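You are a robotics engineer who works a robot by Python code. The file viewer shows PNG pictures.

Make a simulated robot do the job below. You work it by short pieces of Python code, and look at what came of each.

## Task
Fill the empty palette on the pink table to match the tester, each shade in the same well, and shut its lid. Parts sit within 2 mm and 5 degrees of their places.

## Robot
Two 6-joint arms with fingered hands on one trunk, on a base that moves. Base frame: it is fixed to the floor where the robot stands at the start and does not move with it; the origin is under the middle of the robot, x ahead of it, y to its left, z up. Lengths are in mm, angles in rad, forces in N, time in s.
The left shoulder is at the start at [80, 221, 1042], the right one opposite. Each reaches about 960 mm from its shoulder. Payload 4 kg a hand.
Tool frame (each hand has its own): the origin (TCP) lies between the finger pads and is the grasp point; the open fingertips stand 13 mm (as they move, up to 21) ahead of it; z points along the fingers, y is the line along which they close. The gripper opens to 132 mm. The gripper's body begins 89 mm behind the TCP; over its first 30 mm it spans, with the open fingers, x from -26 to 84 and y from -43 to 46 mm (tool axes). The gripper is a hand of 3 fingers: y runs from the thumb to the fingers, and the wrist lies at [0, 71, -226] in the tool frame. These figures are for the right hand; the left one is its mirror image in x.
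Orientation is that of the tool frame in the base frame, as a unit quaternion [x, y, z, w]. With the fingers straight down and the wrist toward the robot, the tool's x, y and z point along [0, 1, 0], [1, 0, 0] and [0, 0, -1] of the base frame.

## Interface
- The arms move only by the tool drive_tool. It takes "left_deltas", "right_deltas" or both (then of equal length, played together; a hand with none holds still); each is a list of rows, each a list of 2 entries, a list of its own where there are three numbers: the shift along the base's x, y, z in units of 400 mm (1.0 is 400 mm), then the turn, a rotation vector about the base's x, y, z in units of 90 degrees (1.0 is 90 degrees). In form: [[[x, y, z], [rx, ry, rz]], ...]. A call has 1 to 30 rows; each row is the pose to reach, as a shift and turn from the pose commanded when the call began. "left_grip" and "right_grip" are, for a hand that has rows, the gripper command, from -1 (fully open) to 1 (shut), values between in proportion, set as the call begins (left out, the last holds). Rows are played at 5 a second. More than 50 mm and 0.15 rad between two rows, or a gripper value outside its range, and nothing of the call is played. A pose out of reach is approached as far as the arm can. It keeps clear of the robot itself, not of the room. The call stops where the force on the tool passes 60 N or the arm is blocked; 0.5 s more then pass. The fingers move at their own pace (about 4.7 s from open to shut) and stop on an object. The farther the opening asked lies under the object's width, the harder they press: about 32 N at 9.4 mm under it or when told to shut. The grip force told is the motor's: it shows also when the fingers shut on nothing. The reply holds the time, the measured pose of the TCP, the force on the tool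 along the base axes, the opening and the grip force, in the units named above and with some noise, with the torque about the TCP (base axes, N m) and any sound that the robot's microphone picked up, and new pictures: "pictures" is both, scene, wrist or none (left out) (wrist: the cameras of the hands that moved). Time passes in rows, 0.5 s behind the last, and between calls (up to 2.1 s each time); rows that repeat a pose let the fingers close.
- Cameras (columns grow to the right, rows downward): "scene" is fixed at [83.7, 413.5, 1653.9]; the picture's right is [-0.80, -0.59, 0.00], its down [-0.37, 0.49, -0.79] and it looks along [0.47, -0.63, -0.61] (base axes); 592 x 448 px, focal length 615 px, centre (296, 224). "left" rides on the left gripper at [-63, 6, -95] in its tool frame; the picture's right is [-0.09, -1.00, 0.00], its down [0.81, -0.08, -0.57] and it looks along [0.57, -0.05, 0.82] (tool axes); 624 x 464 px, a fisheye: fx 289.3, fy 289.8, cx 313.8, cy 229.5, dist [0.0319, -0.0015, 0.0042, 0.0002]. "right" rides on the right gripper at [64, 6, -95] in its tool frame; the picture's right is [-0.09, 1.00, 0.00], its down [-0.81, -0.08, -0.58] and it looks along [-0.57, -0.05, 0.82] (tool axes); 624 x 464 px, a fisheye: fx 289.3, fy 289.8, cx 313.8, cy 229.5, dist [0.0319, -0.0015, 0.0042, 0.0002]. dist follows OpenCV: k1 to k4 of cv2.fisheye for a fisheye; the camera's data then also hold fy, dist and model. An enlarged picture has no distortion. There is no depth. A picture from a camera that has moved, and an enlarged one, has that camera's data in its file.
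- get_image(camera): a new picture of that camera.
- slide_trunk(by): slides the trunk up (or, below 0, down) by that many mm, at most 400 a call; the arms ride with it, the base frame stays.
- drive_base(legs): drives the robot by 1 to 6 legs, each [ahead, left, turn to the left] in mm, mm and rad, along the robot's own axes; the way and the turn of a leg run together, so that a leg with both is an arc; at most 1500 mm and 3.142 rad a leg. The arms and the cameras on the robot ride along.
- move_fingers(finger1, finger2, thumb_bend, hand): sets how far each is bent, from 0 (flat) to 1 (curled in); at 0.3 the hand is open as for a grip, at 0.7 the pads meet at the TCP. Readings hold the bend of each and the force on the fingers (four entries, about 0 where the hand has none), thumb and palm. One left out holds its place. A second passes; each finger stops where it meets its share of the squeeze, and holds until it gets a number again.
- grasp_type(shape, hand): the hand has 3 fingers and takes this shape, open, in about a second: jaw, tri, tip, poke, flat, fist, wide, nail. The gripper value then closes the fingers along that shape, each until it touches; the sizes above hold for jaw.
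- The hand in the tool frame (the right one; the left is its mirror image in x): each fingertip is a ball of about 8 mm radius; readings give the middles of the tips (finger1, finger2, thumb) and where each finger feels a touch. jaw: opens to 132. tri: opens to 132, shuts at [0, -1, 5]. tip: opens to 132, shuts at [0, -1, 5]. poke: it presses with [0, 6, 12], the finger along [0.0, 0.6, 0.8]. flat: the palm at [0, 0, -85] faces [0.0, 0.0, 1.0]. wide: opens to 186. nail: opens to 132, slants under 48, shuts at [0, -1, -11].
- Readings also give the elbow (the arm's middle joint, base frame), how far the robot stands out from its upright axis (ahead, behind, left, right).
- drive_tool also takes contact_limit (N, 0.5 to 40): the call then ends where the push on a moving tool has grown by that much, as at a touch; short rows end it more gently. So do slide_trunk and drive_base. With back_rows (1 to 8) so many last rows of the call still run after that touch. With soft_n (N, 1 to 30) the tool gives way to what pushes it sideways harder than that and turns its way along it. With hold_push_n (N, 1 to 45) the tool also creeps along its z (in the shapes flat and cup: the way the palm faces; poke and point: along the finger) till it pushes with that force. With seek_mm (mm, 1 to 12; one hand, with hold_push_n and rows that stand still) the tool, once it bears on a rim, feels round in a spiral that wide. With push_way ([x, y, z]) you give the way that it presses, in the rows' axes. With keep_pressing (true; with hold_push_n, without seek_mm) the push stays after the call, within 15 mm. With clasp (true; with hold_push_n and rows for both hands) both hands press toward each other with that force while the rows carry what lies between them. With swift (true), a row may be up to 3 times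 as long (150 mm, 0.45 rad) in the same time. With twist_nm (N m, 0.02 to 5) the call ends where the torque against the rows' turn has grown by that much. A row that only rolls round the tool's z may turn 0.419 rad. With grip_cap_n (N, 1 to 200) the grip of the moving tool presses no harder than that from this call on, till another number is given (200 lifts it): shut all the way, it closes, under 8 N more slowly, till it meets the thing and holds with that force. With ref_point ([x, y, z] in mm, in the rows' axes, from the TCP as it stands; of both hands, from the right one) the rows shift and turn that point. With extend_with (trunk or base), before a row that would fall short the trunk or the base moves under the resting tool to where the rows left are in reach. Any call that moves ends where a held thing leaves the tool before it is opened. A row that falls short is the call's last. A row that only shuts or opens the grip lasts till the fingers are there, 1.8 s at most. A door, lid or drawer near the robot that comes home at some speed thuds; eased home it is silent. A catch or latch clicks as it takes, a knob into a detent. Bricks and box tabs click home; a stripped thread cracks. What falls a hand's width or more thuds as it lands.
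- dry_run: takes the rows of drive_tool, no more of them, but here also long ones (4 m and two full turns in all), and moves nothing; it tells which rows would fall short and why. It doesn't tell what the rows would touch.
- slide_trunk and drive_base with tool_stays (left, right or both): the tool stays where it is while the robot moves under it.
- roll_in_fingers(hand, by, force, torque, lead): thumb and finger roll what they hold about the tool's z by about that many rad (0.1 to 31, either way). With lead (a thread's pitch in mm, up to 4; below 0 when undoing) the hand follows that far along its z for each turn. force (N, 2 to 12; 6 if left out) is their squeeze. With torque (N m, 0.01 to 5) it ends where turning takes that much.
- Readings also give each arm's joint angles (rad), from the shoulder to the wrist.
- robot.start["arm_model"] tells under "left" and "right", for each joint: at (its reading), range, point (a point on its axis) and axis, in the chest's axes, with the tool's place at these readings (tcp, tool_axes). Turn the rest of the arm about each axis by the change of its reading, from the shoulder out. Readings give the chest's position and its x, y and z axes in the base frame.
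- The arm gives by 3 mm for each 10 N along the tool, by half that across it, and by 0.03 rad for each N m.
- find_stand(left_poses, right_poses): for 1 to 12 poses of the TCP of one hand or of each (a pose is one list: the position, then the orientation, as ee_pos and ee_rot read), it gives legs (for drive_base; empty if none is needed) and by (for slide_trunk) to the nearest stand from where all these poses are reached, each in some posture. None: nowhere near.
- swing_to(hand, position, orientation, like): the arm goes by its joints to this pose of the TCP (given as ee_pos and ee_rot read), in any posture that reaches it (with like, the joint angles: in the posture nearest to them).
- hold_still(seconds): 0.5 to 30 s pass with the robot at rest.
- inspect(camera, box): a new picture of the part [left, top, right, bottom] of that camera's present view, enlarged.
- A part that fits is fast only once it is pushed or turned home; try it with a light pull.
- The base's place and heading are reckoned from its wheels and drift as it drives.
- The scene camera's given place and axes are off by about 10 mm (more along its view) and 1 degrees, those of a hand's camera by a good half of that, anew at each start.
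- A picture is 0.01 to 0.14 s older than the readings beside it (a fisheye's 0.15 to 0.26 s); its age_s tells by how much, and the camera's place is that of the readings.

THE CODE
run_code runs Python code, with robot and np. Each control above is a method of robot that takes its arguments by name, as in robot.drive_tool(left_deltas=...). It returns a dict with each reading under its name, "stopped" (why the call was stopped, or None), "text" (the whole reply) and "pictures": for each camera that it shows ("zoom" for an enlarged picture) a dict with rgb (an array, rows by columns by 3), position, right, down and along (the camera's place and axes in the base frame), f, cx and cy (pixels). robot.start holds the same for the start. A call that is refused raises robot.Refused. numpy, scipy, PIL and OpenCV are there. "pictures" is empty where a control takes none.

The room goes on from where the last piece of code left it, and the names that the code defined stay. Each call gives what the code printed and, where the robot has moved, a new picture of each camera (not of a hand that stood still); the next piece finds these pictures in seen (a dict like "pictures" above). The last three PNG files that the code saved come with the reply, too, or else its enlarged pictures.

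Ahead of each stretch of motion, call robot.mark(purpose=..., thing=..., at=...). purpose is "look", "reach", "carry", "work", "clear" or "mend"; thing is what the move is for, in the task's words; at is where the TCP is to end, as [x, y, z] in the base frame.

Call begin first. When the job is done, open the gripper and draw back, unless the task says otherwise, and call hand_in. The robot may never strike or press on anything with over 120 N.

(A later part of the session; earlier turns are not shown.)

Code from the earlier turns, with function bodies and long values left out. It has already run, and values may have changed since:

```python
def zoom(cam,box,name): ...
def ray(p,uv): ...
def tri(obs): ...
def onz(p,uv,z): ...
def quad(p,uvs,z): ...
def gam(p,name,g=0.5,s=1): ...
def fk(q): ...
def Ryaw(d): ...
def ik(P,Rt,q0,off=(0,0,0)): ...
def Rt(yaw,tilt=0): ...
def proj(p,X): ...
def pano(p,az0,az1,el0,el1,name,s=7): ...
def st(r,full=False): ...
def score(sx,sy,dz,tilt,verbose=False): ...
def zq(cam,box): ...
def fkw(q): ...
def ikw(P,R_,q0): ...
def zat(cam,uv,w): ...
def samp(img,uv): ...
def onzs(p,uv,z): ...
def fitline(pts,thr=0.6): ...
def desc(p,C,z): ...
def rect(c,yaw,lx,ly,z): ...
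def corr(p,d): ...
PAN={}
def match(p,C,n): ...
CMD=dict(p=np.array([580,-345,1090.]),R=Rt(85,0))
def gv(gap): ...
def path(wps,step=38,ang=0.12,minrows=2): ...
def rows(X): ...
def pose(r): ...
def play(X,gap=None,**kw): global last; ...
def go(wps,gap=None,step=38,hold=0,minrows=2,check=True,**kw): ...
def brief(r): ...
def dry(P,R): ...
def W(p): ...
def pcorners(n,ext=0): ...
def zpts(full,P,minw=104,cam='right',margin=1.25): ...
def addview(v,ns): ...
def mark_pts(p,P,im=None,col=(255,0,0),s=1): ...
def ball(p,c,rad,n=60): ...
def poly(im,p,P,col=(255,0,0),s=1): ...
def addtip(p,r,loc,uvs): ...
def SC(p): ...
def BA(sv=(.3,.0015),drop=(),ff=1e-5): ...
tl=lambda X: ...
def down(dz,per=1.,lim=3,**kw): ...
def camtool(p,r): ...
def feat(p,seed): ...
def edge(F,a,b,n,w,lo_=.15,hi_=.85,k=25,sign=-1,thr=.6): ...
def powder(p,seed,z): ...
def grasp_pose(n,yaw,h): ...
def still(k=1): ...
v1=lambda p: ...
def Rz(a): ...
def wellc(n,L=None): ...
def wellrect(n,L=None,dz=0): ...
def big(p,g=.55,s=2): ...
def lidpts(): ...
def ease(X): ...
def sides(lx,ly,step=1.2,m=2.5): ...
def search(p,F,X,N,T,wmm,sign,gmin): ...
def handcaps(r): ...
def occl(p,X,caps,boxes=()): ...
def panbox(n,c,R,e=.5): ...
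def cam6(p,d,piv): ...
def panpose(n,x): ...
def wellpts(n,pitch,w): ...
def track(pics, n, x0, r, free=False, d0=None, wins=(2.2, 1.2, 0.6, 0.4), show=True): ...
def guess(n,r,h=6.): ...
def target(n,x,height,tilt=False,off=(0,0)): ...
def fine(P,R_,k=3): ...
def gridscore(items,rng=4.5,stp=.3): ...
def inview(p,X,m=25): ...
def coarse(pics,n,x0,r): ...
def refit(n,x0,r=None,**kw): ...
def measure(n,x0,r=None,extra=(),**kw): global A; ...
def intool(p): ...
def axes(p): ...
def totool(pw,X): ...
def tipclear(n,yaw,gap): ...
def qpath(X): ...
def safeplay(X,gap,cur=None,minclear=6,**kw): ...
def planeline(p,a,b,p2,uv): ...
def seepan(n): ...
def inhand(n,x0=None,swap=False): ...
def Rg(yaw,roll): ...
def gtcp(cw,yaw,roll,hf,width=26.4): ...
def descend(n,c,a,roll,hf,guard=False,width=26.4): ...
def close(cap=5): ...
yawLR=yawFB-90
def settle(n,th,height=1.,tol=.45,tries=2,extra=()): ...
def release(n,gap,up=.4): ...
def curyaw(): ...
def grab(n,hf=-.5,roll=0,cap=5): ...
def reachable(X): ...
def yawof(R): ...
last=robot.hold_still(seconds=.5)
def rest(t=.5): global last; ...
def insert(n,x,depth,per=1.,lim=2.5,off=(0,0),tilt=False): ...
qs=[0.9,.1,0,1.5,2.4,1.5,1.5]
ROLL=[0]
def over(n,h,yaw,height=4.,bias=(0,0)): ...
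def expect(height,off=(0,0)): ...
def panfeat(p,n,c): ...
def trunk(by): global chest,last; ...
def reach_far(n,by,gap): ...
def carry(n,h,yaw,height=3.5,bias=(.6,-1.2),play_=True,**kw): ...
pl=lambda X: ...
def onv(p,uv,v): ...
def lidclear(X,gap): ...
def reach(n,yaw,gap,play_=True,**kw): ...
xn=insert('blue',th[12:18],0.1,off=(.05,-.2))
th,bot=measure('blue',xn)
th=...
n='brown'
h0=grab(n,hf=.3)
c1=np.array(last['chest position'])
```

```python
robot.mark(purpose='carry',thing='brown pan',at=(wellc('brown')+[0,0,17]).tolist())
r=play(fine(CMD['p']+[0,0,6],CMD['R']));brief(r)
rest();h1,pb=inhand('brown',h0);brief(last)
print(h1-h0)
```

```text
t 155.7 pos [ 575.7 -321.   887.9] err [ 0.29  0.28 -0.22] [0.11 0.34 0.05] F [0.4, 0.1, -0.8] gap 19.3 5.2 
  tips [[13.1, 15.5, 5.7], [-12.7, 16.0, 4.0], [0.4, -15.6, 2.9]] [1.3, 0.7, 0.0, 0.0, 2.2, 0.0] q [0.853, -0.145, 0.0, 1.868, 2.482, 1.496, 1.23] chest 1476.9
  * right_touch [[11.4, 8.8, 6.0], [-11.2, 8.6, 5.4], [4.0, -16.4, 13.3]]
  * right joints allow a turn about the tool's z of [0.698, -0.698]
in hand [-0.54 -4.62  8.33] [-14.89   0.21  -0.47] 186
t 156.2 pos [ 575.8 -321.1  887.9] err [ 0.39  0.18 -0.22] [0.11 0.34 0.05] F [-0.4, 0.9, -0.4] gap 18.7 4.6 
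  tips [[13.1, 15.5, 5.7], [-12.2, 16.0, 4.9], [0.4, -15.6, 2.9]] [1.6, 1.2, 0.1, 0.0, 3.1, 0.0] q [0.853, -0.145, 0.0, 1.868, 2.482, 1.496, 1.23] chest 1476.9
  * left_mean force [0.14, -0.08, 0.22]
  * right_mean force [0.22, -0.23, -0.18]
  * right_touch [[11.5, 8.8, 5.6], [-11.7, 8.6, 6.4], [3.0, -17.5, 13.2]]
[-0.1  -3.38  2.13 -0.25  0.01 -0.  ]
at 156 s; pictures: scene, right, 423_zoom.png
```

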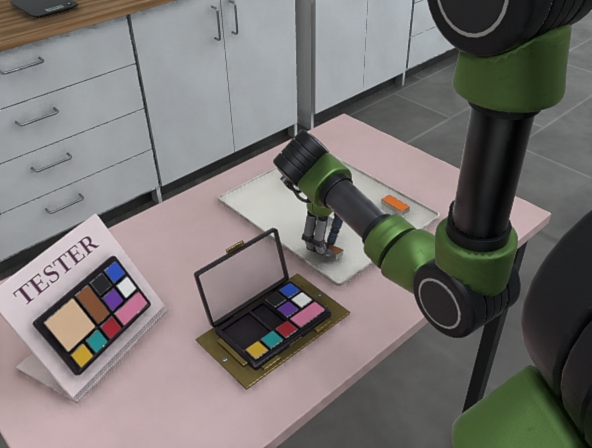

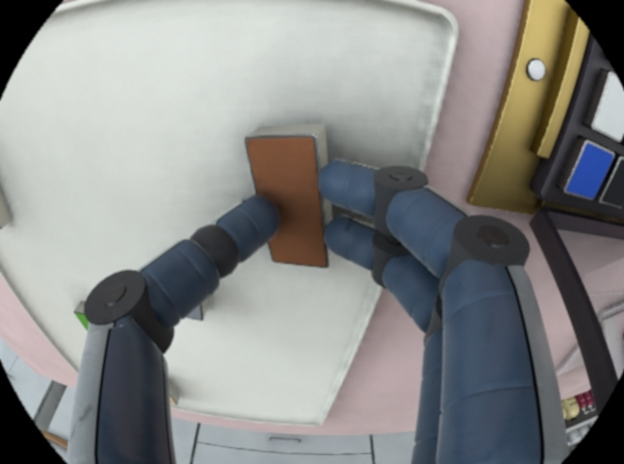

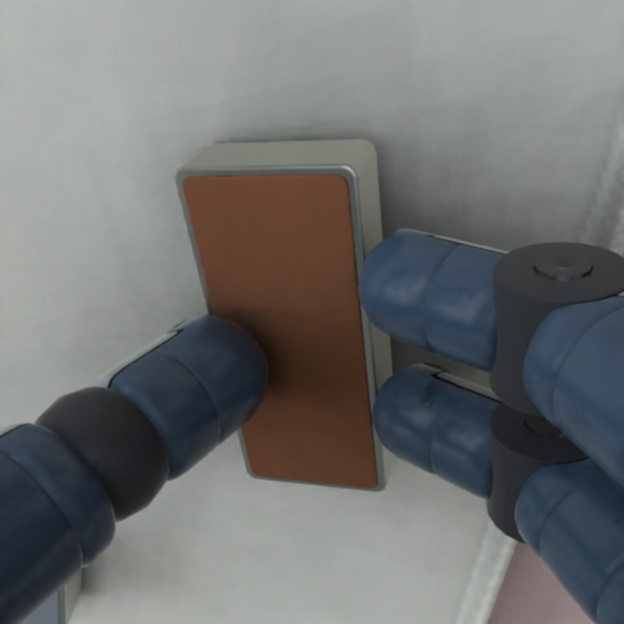

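```python
robot.mark(purpose='mend',thing='brown pan',at=[*map(float,PAN['brown'][:2]),881.3])
r=play(still(1),gap=36);brief(r)
rest();c,a=seepan('brown')
assert np.abs(c[:2]).max()<4.5 and abs(a)<.06
descend('brown',c,a,0,-.4);rest()
h,p=inhand('brown',[0,0,4.8,0,0,0])
assert h[2]<5.5
r=close();h0,p=inhand('brown',h)
```

```text
t 157.5 pos [ 575.7 -321.   887.9] err [ 0.29  0.28 -0.22] [0.11 0.34 0.05] F [0.2, 0.2, 0.9] gap 37.3 0.0 
  tips [[12.3, 26.1, 5.0], [-12.5, 25.8, 5.3], [-0.3, -27.3, 3.7]] [0.1, 0.0, 0.1, 0.0, 0.0, 0.1] q [0.853, -0.145, 0.0, 1.868, 2.482, 1.496, 1.23] chest 1476.9
  * left_mean force [-0.23, 0.07, 0.03]
  * right_mean force [0.17, 0.1, -0.08]
  * right joints allow a turn about the tool's z of [0.698, -0.698]
brown seen at [-0.31 -2.71] 3.65 -0.1 N 188 / 188 in tool [-0.01 -2.81 11.58] -3.3
shift [ 0.05 -2.81 -6.88]
t 159.1 pos [ 576.5 -324.8  882.3] err [ 1.04 -0.71  1.05] [-0.02  0.46 -0.27] F [-0.3, -0.2, 0.7] gap 37.3 0.1 
  tips [[12.3, 26.1, 5.0], [-11.6, 26.1, 5.9], [-0.3, -27.3, 3.7]] [0.0, 0.0, 0.0, 0.1, 0.0, 0.0] q [0.864, -0.15, 0.0, 1.854, 2.494, 1.443, 1.192] chest 1476.9
  * right joints allow a turn about the tool's z of [0.873, -0.698]
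in hand [ 0.68 -0.08  4.96] [-0.26 -0.39 -0.3 ] 250
t 160.9 pos [ 576.4 -324.7  882.2] err [ 0.94 -0.61  0.95] [-0.02  0.46 -0.38] F [0.4, 0.4, -0.2] gap 25.2 5.1 
  tips [[12.0, 20.2, 4.6], [-11.8, 20.4, 5.1], [-0.3, -20.7, 3.5]] [1.8, 2.0, 0.0, 0.0, 3.8, 0.0] q [0.862, -0.15, 0.0, 1.854, 2.494, 1.443, 1.194] chest 1476.9
  * left_mean force [0.07, 0.3, -0.2]
  * right_mean force [0.0, -0.15, 0.18]
  * right_touch [[10.8, 12.8, 6.4], [-12.4, 12.6, 4.8], [-0.3, -14.4, 5.2]]
  * right joints allow a turn about the tool's z of [0.873, -0.698]
in hand [ 0.64 -0.82  5.1 ] [-0.24 -0.35 -0.49] 222
at 161 s; pictures: scene, right, pan.png
```

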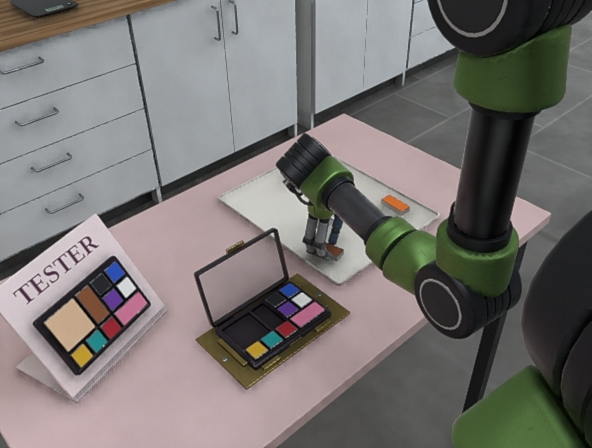

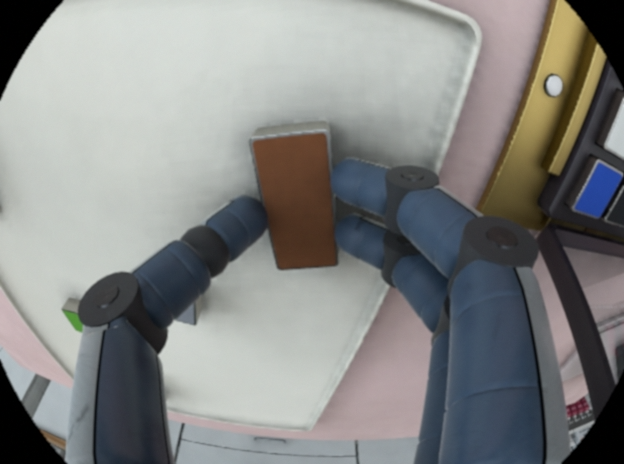

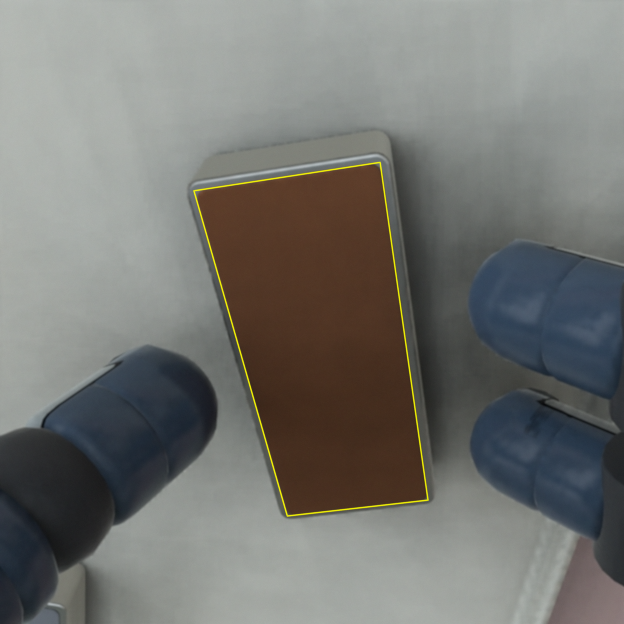

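```python
robot.mark(purpose='carry',thing='brown pan',at=(wellc('brown')+[0,0,17]).tolist())
trunk(65)
h1,pb=inhand('brown',h0)
assert abs(h1[3])<.05 and h1[2]<5.9
ROLL[0]=-6.5
def carry(n,h,yaw,height=3.5,bias=(.4,-1.2),play_=True,**kw):
    P,R_=over(n,h,yaw,height,bias);c0=CMD['p'].copy();y0=curyaw()
    m=np.array([545,-300,938.]);w=[]
    if np.linalg.norm((m-c0)[:2])>60: w.append((m,Rt(84+(y0-84)*.2)))
    w+=[([528,-225,936],Rg(yaw+5,ROLL[0]*.3)),(P+[-14,-35,28],Rg(yaw+2,ROLL[0]*.6)),(P+[-2,-3,12],Rg(yawof(R_),ROLL[0]*.95))]
    X=ease(path(w+[(P,R_)],step=32))
    if not play_: return X
    robot.mark(purpose='carry',thing=n+' pan',at=(P-[0,0,height]).tolist())
    return safeplay(X,None,**kw)
r=carry('brown',h1,yawLR,height=4.5)
rest()
h1,pb=inhand('brown',h1)
th,bot=measure('brown',expect(4.5))
```

```text
t 162.3 pos [ 576.2 -325.   945.5] err [ 0.74 -0.91 -0.75] [-0.02  0.46 -0.38] F [0.4, -0.5, -0.2] gap 24.0 5.2 
  tips [[12.0, 20.2, 4.6], [-11.8, 20.4, 5.1], [-0.3, -21.2, 4.2]] [2.1, 1.9, 0.1, 0.1, 3.8, 0.1] q [0.862, -0.152, 0.0, 1.852, 2.494, 1.442, 1.196] chest 1542.3
  * right_touch [[10.9, 13.4, 5.8], [-11.8, 12.5, 5.8], [-0.2, -14.0, 5.8]]
stopped None chest moved 65.39999999999986
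in hand [ 0.63 -0.6   5.3 ] [-1.   -0.42 -0.36] 220
rows 12 lid clearance 18.1 every row is in reach
t 164.8 pos [ 558.2 -119.8  897.2] err [-0.12 -0.66 -0.12] [ 0.09  0.33 -0.31] F [-0.2, 0.0, -0.7] gap 24.0 4.8 
  tips [[12.0, 20.2, 4.6], [-11.8, 20.4, 5.1], [-0.3, -21.2, 4.2]] [2.1, 1.9, 0.0, 0.0, 3.7, 0.0] q [0.166, -0.101, 0.0, 1.637, 2.435, 1.957, 2.023] chest 1542.3
  * right_touch [[11.4, 12.7, 6.0], [-12.3, 13.6, 5.7], [-0.1, -14.5, 5.6]]
  * right joints allow a turn about the tool's z of [0.0, -1.745]
in hand [ 0.58 -0.6   5.36] [-1.02 -0.41 -0.33] 220
brown cam [-0.22  1.8   0.21] [-0.42  0.73 -1.6 ] scene [ 0.1  -0.26 -1.12] pitch,w [32.03 27.62] med 0.21 N 1085
  pan top(back,left,up) [ 0.01  1.37 16.73] deg [-5.37 -0.14 -0.25] +- [0.05 0.04 0.11] [0.31 0.13 0.06] bottom [0.03 0.24 4.79]
at 165 s; pictures: scene, right, left, track.png
```

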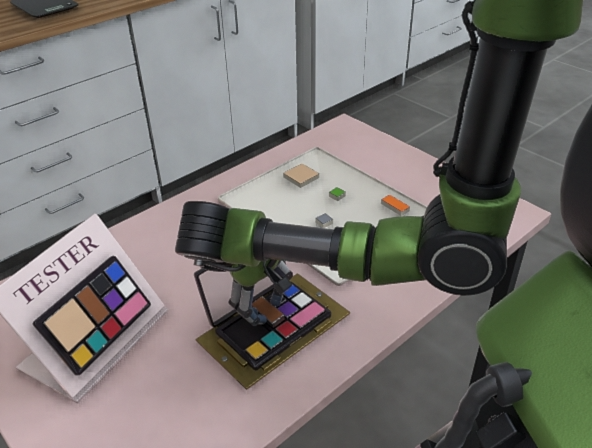

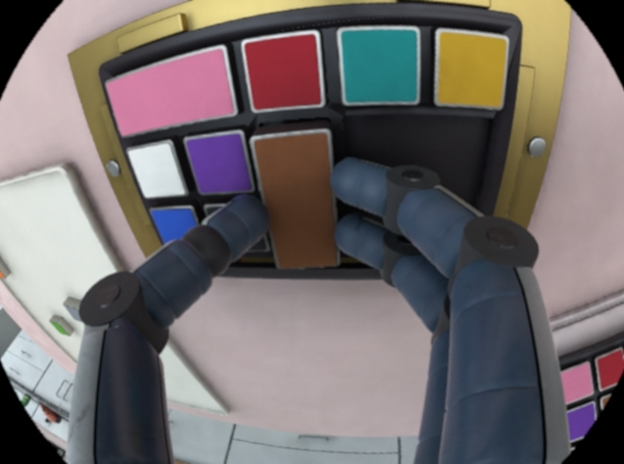

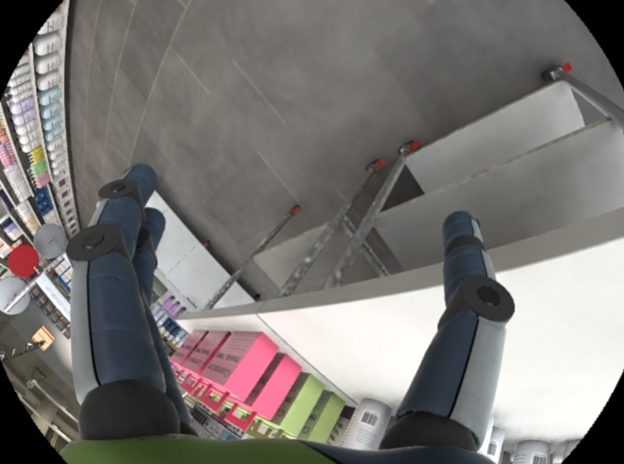

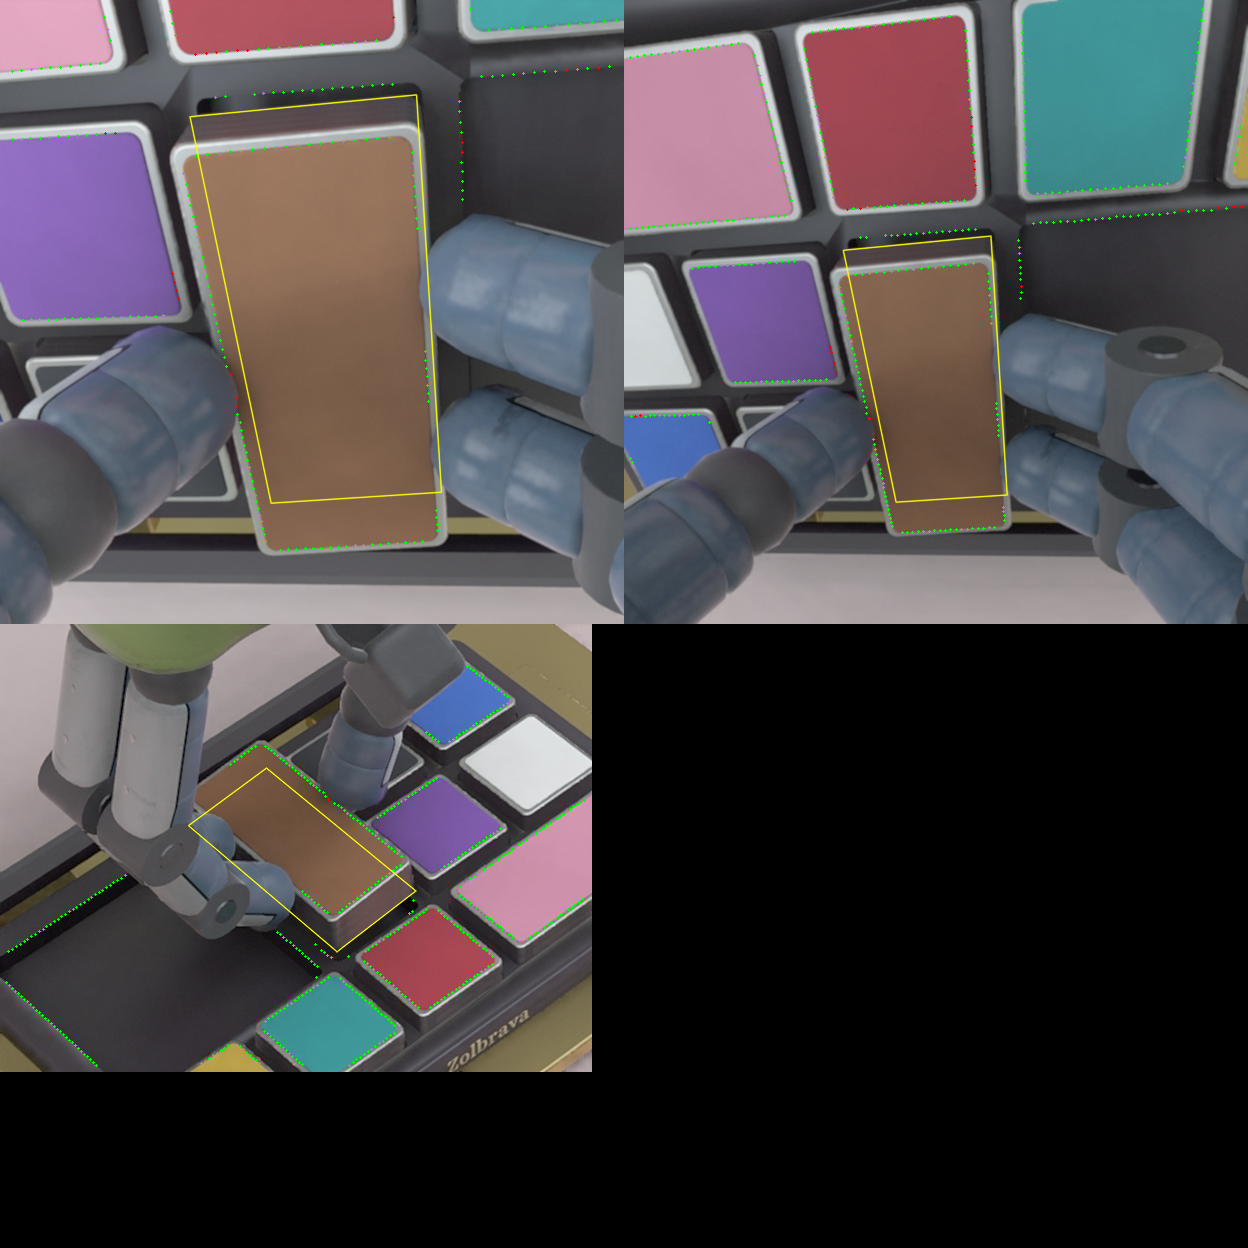

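```python
xn=insert('brown',th[12:18],0.3,off=(.03,.24))
rest();brief(last);th,bot=measure('brown',xn)
if bot[2]<.4 and abs(bot[0])<.65 and -.3<bot[1]<.7: th,ok=release('brown',33,up=0)
```

```text
t 166.5 pos [ 558.8 -120.8  892.3] err [ 0.49 -1.65  0.07] [ 0.19  0.21 -0.19] F [-0.3, 0.5, 0.3] gap 24.0 5.3 
  tips [[12.0, 20.2, 4.6], [-11.8, 20.4, 5.1], [-0.3, -21.2, 4.2]] [2.1, 1.9, 0.1, 0.0, 4.4, 0.1] q [0.168, -0.098, 0.0, 1.62, 2.438, 1.943, 2.03] chest 1542.0
  * right_touch [[11.0, 13.0, 6.1], [-12.5, 13.0, 5.6], [-0.4, -15.3, 7.6]]
  * right joints allow a turn about the tool's z of [0.0, -1.745]
t 167.0 pos [ 558.5 -120.5  892.2] err [ 0.19 -1.35 -0.03] [ 0.08  0.22 -0.19] F [0.1, -0.1, 1.4] gap 24.0 4.8 
  tips [[12.0, 20.2, 4.6], [-11.8, 20.4, 5.1], [-0.3, -21.2, 4.2]] [2.0, 2.0, 0.1, 0.0, 4.6, 0.1] q [0.166, -0.098, 0.0, 1.62, 2.438, 1.943, 2.032] chest 1542.0
  * left_mean force [0.08, 0.17, 0.28]
  * right_mean force [0.34, -0.22, 0.31]
  * right_touch [[11.2, 13.0, 6.0], [-12.0, 12.5, 6.3], [0.6, -15.9, 7.8]]
brown cam [-1.45  0.85  0.57] [-1.2   2.71 -1.48] scene [-0.02 -0.15 -0.96] pitch,w [32.03 27.62] med 0.21 N 1046
  pan top(back,left,up) [ 0.2   1.29 11.59] deg [-5.6  -0.14 -0.2 ] +- [0.05 0.04 0.11] [0.32 0.14 0.07] bottom [ 0.22  0.12 -0.35]
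t 168.0 pos [ 558.4 -120.5  891.9] err [ 0.09 -1.35 -0.33] [ 0.3   0.2  -0.19] F [0.6, 0.1, -0.3] gap 31.6 0.0 
  tips [[11.3, 24.0, 5.1], [-12.0, 23.9, 5.4], [-0.2, -24.3, 4.0]] [0.1, 0.0, 0.0, 0.0, 0.1, 0.1] q [0.166, -0.098, 0.0, 1.62, 2.438, 1.943, 2.032] chest 1542.0
  * left_mean force [-0.25, -0.09, -0.01]
  * right_mean force [0.06, 0.25, 0.35]
  * right joints allow a turn about the tool's z of [0.0, -1.745]
brown cam [-1.44  0.98  0.6 ] [-1.4   2.01 -1.3 ] scene [ 0.06 -0.24 -1.07] pitch,w [32.03 27.62] med 0.2 N 1197
  pan top(back,left,up) [ 0.01 -0.4   5.57] deg [ 0.1   0.01 -0.16] +- [0.05 0.03 0.1 ] [0.23 0.12 0.06] bottom [ 0.01 -0.38 -6.43]
seated
at 168 s; pictures: scene, right, track.png
```

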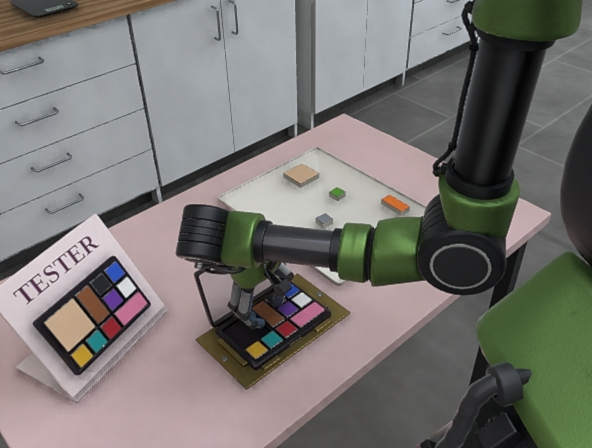

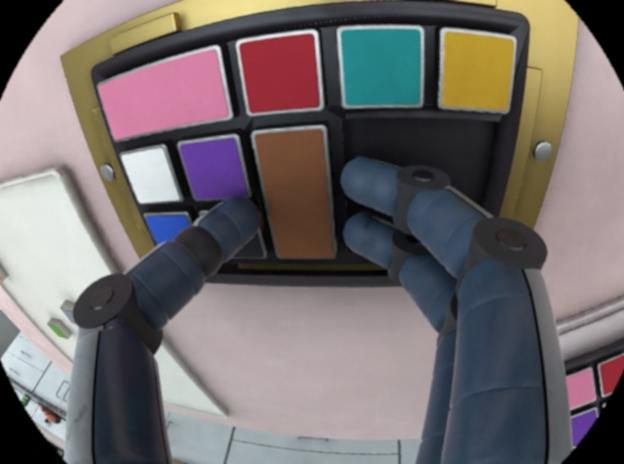

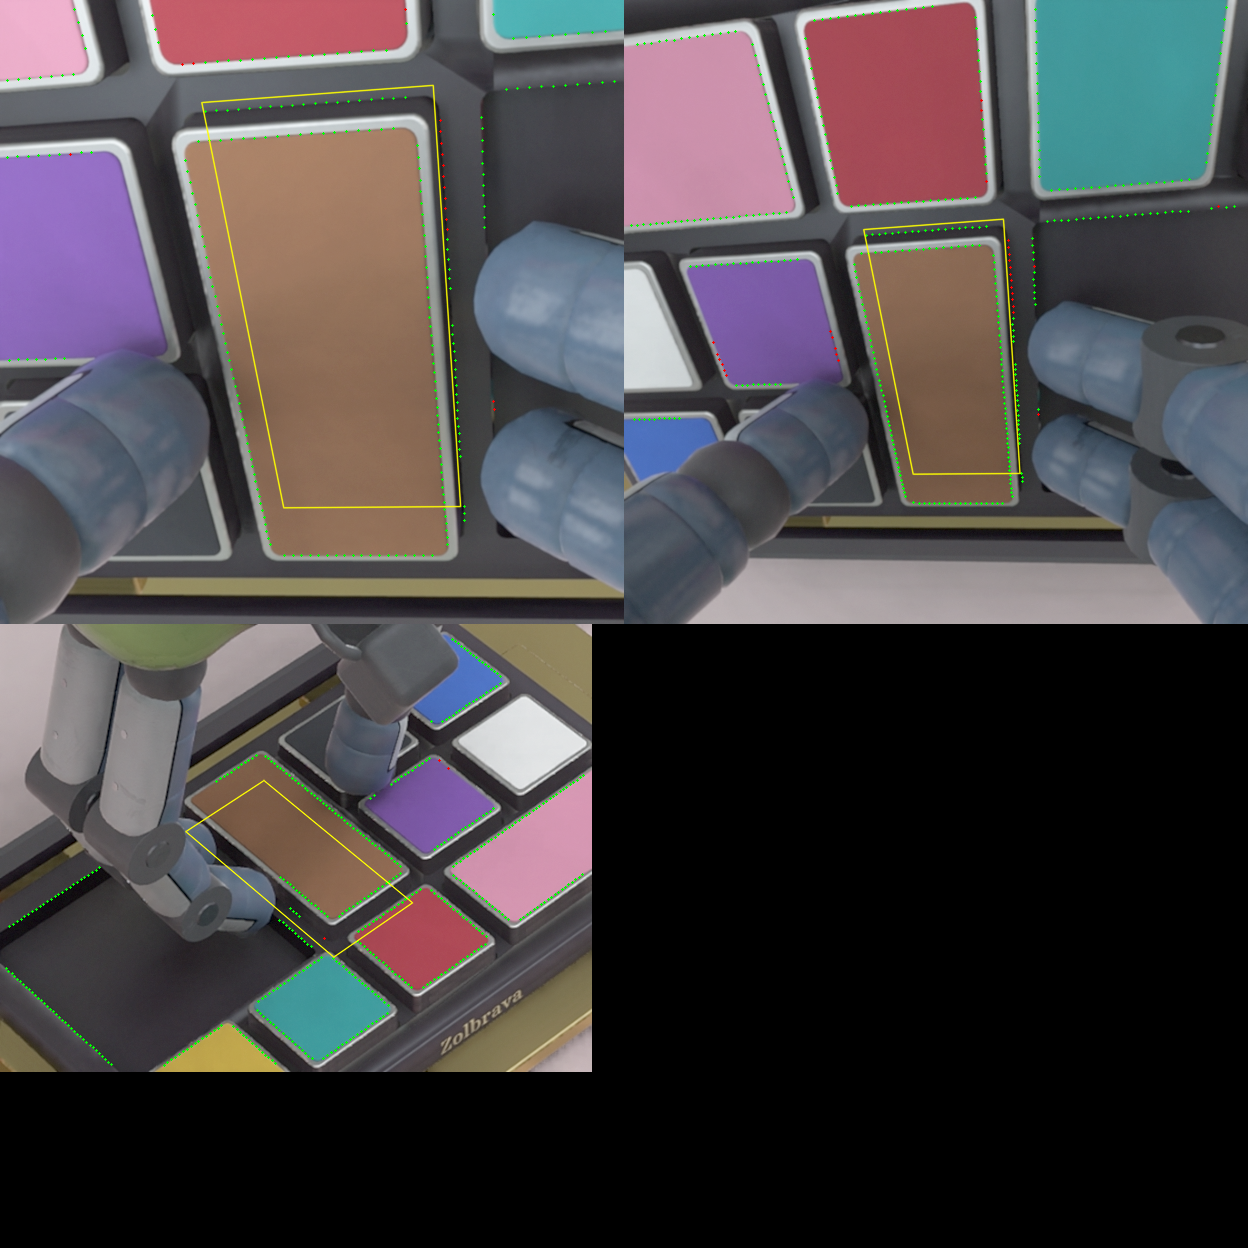

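```python
reach_far('beige',-40,68)
rest();c,a=seepan('beige')
assert np.abs(c[:2]).max()<4 and abs(a)<.06
descend('beige',c,a,0,-.4,width=58.4);rest()
h,p=inhand('beige',[0,0,4.8,0,0,0])
if h[2]<5.5:
    r=close(6);h0,p=inhand('beige',h)
```

```text
rows 17 lid clearance 9.3 every row is in reach
t 172.5 pos [ 769.5 -501.3  940.4] err [ 0.68 -0.16  1.15] [-0.31  0.37  0.04] F [0.1, 0.1, -0.4] gap 68.0 0.1 
  tips [[12.6, 42.5, 5.3], [-12.3, 41.9, 5.9], [0.1, -42.7, 3.7]] [0.1, 0.0, 0.1, 0.0, 0.1, 0.1] q [1.042, 0.66, 0.0, 0.719, 2.428, 1.236, 1.468] chest 1542.7
  * right joints allow a turn about the tool's z of [0.349, -0.873]
t 173.5 pos [ 769.4 -501.8  900.4] err [ 0.58 -0.66  1.15] [-0.31  0.37  0.04] F [0.0, 0.2, -0.8] gap 68.0 0.0 
  tips [[12.6, 42.5, 5.3], [-12.3, 41.9, 5.9], [0.1, -42.7, 3.7]] [0.0, 0.1, 0.0, 0.0, 0.0, 0.1] q [1.044, 0.66, 0.0, 0.721, 2.428, 1.237, 1.466] chest 1501.8
stopped None chest moved -40.90000000000009
beige seen at [1.3  0.53] -0.03 0.39 N 268 / 268 in tool [ 0.24  0.87 23.  ] 0.05
shift [ -0.08   0.9  -18.3 ]
t 175.3 pos [ 769.1 -502.   881.4] err [ 0.36 -1.77  0.45] [-0.31  0.37  0.09] F [0.2, -0.5, -0.5] gap 68.0 0.1 
  tips [[12.6, 42.5, 5.3], [-12.3, 41.9, 5.9], [0.1, -42.7, 3.7]] [0.0, 0.1, 0.0, 0.1, 0.0, 0.0] q [1.042, 0.698, 0.0, 0.592, 2.405, 1.169, 1.532] chest 1501.8
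  * right joints allow a turn about the tool's z of [0.175, -0.873]
in hand [ 0.38 -0.05  3.92] [-0.41 -0.33  0.05] 356
t 177.0 pos [ 769.1 -502.1  881. ] err [ 0.36 -1.87  0.05] [-0.31  0.37  0.09] F [-0.3, 0.6, -0.3] gap 55.2 6.0 
  tips [[12.4, 36.0, 4.7], [-12.3, 36.1, 5.8], [0.4, -35.6, 4.1]] [2.6, 2.7, 0.1, 0.0, 5.3, 0.1] q [1.042, 0.698, 0.0, 0.59, 2.405, 1.169, 1.532] chest 1501.8
  * left_mean force [-0.09, 0.14, -0.11]
  * right_mean force [0.24, -0.03, -0.09]
  * right_touch [[11.5, 30.0, 4.7], [-11.4, 29.0, 4.7], [0.3, -29.8, 5.3]]
  * right joints allow a turn about the tool's z of [0.175, -0.873]
in hand [ 0.34 -0.85  3.65] [-0.58 -0.34  0.04] 300
at 177 s; pictures: scene, right, left, pan.png
```

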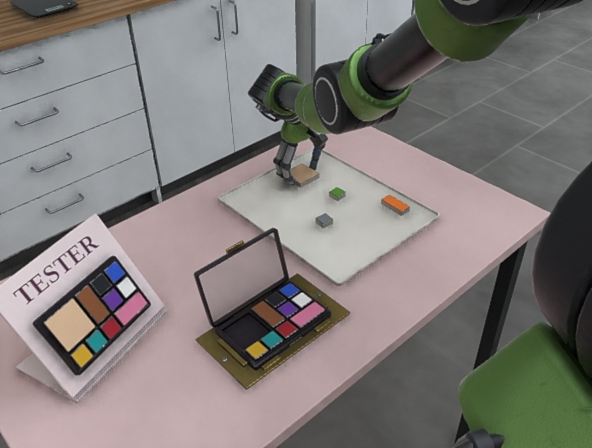

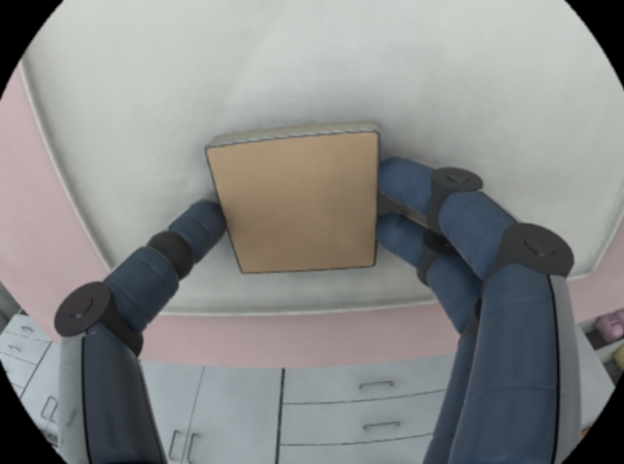

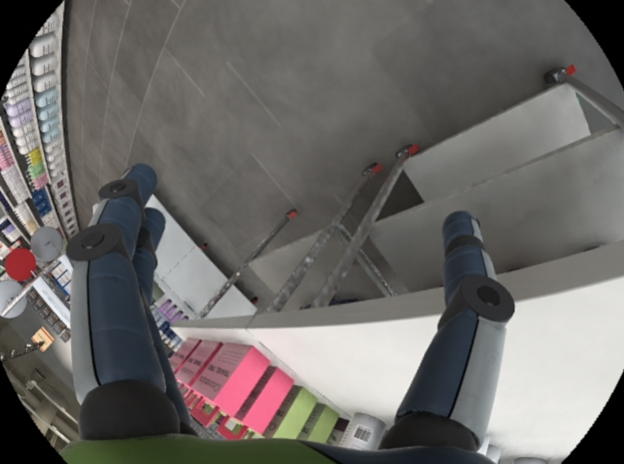

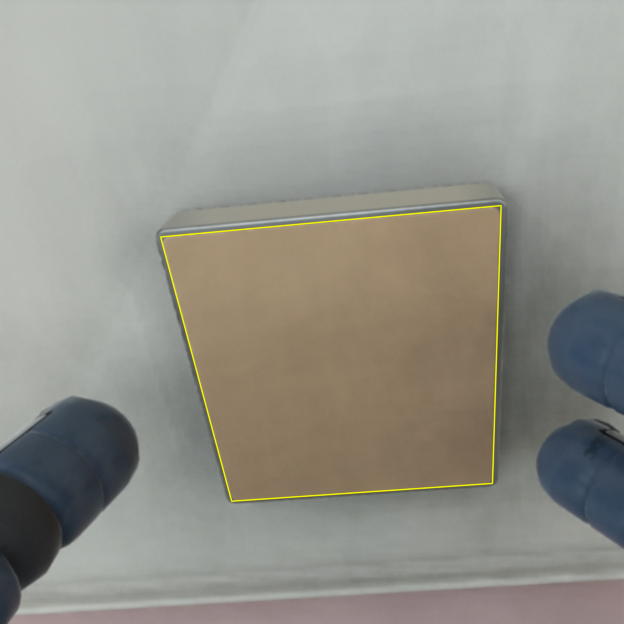

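```python
robot.mark(purpose='carry',thing='beige pan',at=(wellc('beige')+[0,0,17]).tolist())
trunk(65)
h1,pb=inhand('beige',h0)
assert abs(h1[3])<.04 and h1[2]<5.5
ROLL[0]=-4.2
r=carry('beige',h1,yawLR,height=5.)
rest()
h1,pb=inhand('beige',h1)
th,bot=measure('beige',expect(5.))
```

```text
t 178.6 pos [ 769.3 -502.1  945.1] err [ 0.56 -1.87 -0.85] [-0.31  0.37  0.09] F [-0.3, 0.0, -0.5] gap 55.3 5.9 
  tips [[12.4, 36.0, 4.7], [-12.3, 36.1, 5.8], [0.4, -35.6, 4.1]] [2.8, 2.9, 0.0, 0.0, 5.6, 0.1] q [1.044, 0.698, 0.0, 0.592, 2.405, 1.169, 1.531] chest 1568.1
  * right_touch [[12.3, 29.4, 5.1], [-12.1, 29.9, 4.7], [0.4, -28.9, 4.1]]
stopped None chest moved 66.29999999999995
in hand [ 0.36 -0.26  3.48] [-0.74 -0.27  0.05] 295
rows 22 lid clearance 18.6 every row is in reach
t 184.0 pos [567.7 -74.  896.8] err [ 1.2  -1.03  0.68] [-0.14  0.43 -0.01] F [-0.5, -0.4, -0.9] gap 55.3 6.6 
  tips [[12.4, 36.0, 4.7], [-12.3, 36.1, 5.8], [0.4, -35.6, 4.1]] [2.8, 2.9, 0.0, 0.1, 5.6, 0.0] q [0.075, -0.03, 0.0, 1.496, 2.517, 1.934, 2.145] chest 1567.0
  * right_touch [[11.9, 29.8, 5.5], [-12.2, 30.1, 5.2], [-0.3, -28.6, 4.5]]
  * right joints allow a turn about the tool's z of [0.175, -1.745]
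in hand [ 0.3  -0.22  3.5 ] [-0.72 -0.37  0.03] 294
beige cam [-0.43  1.04 -0.32] [-2.18 -0.27  0.26] scene [-0.05 -0.1  -0.91] pitch,w [32.03 27.62] med 0.16 N 1230
  pan top(back,left,up) [ 0.58  0.52 16.77] deg [-3.74  0.    0.09] +- [0.04 0.04 0.08] [0.12 0.08 0.06] bottom [ 0.58 -0.26  4.8 ]
at 185 s; pictures: scene, right, left, track.png
```

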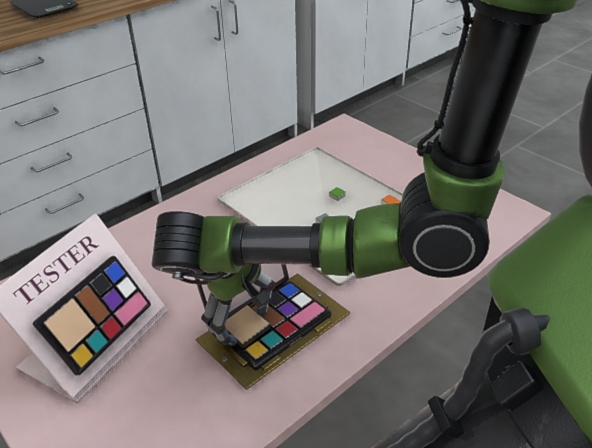

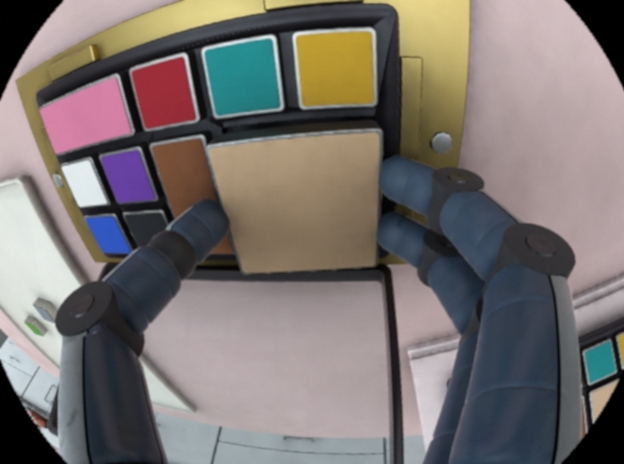

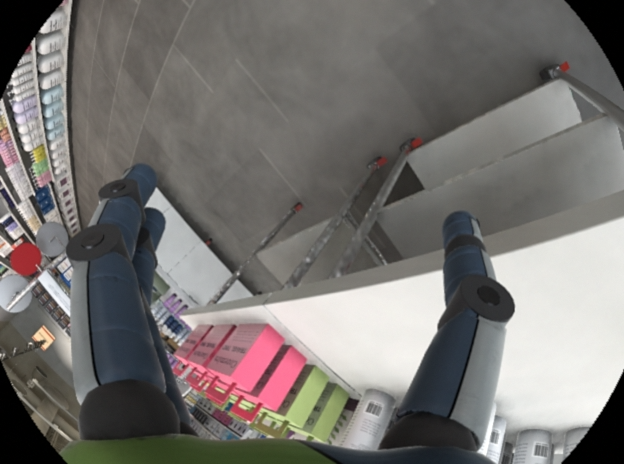

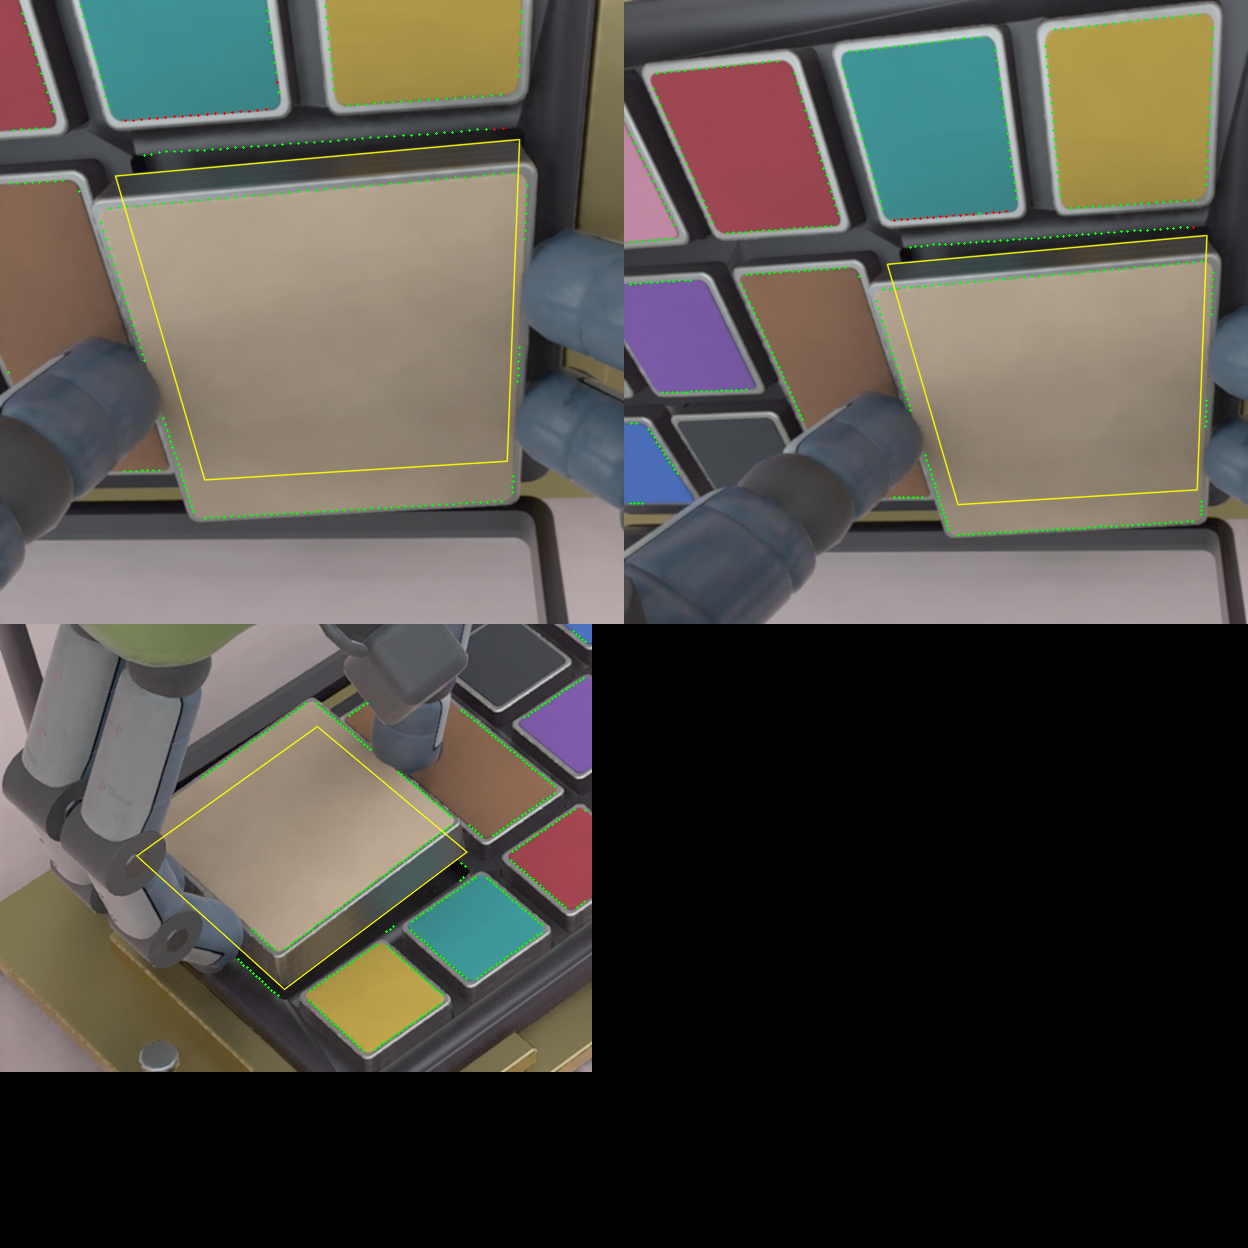

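```python
xn=insert('beige',th[12:18],-.7,off=(0,.2),per=.5)
rest();brief(last);th,bot=measure('beige',xn)
if bot[2]<1.4 and abs(bot[0])<.55 and -.25<bot[1]<.7: th,ok=release('beige',65,up=0)
```

```text
t 185.3 pos [567.1 -73.9 893.6] err [ 1.09 -1.48  1.58] [-0.12  0.55 -0.01] F [-0.6, 0.1, -0.7] gap 55.3 6.1 
  tips [[12.4, 36.0, 4.7], [-12.3, 36.1, 5.8], [0.4, -35.6, 4.1]] [2.8, 2.7, 0.0, 0.1, 5.6, 0.0] q [0.077, -0.028, 0.0, 1.48, 2.519, 1.923, 2.152] chest 1567.0
  * right_touch [[11.7, 29.8, 4.3], [-12.1, 29.7, 4.6], [0.5, -28.8, 4.9]]
  * right joints allow a turn about the tool's z of [0.175, -1.745]
t 185.8 pos [566.8 -73.8 893.4] err [ 0.79 -1.38  1.38] [-0.14  0.43 -0.01] F [0.1, -0.1, -0.5] gap 55.3 6.1 
  tips [[12.4, 36.0, 4.7], [-12.3, 36.1, 5.8], [0.4, -35.6, 4.1]] [2.8, 2.8, 0.1, 0.0, 5.5, 0.0] q [0.075, -0.028, 0.0, 1.48, 2.519, 1.923, 2.154] chest 1567.0
  * left_mean force [0.19, 0.32, -0.01]
  * right_mean force [-0.09, 0.08, -0.98]
  * right_touch [[12.2, 29.9, 5.0], [-12.5, 28.8, 4.5], [0.0, -28.7, 5.4]]
beige cam [ 0.32  0.24 -0.82] [-2.64 -1.1  -1.02] scene [-0.37  0.32 -0.35] pitch,w [32.03 27.62] med 0.18 N 1263
  pan top(back,left,up) [ 0.11  0.82 12.75] deg [-3.84  0.11  0.08] +- [0.04 0.04 0.08] [0.13 0.08 0.05] bottom [0.09 0.01 0.77]
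t 186.8 pos [566.8 -73.8 893.5] err [ 0.79 -1.38  1.48] [-0.14  0.43 -0.01] F [0.5, -0.4, -0.1] gap 64.3 0.1 
  tips [[11.6, 40.5, 5.4], [-12.0, 39.0, 5.0], [-0.5, -40.3, 4.0]] [0.1, 0.1, 0.0, 0.0, 0.0, 0.1] q [0.075, -0.028, 0.0, 1.482, 2.519, 1.923, 2.154] chest 1567.0
  * left_mean force [-0.17, -0.06, -0.19]
  * right_mean force [-0.38, -0.29, -0.14]
  * right joints allow a turn about the tool's z of [0.175, -1.745]
beige cam [ 0.24  0.21 -0.78] [-1.99 -1.97 -1.07] scene [-0.19  0.06 -0.69] pitch,w [32.03 27.62] med 0.15 N 1358
  pan top(back,left,up) [0.11 0.27 5.72] deg [-0.06 -0.09 -0.17] +- [0.03 0.03 0.07] [0.11 0.08 0.05] bottom [ 0.13  0.26 -6.28]
seated
at 187 s; pictures: scene, right, track.png
```

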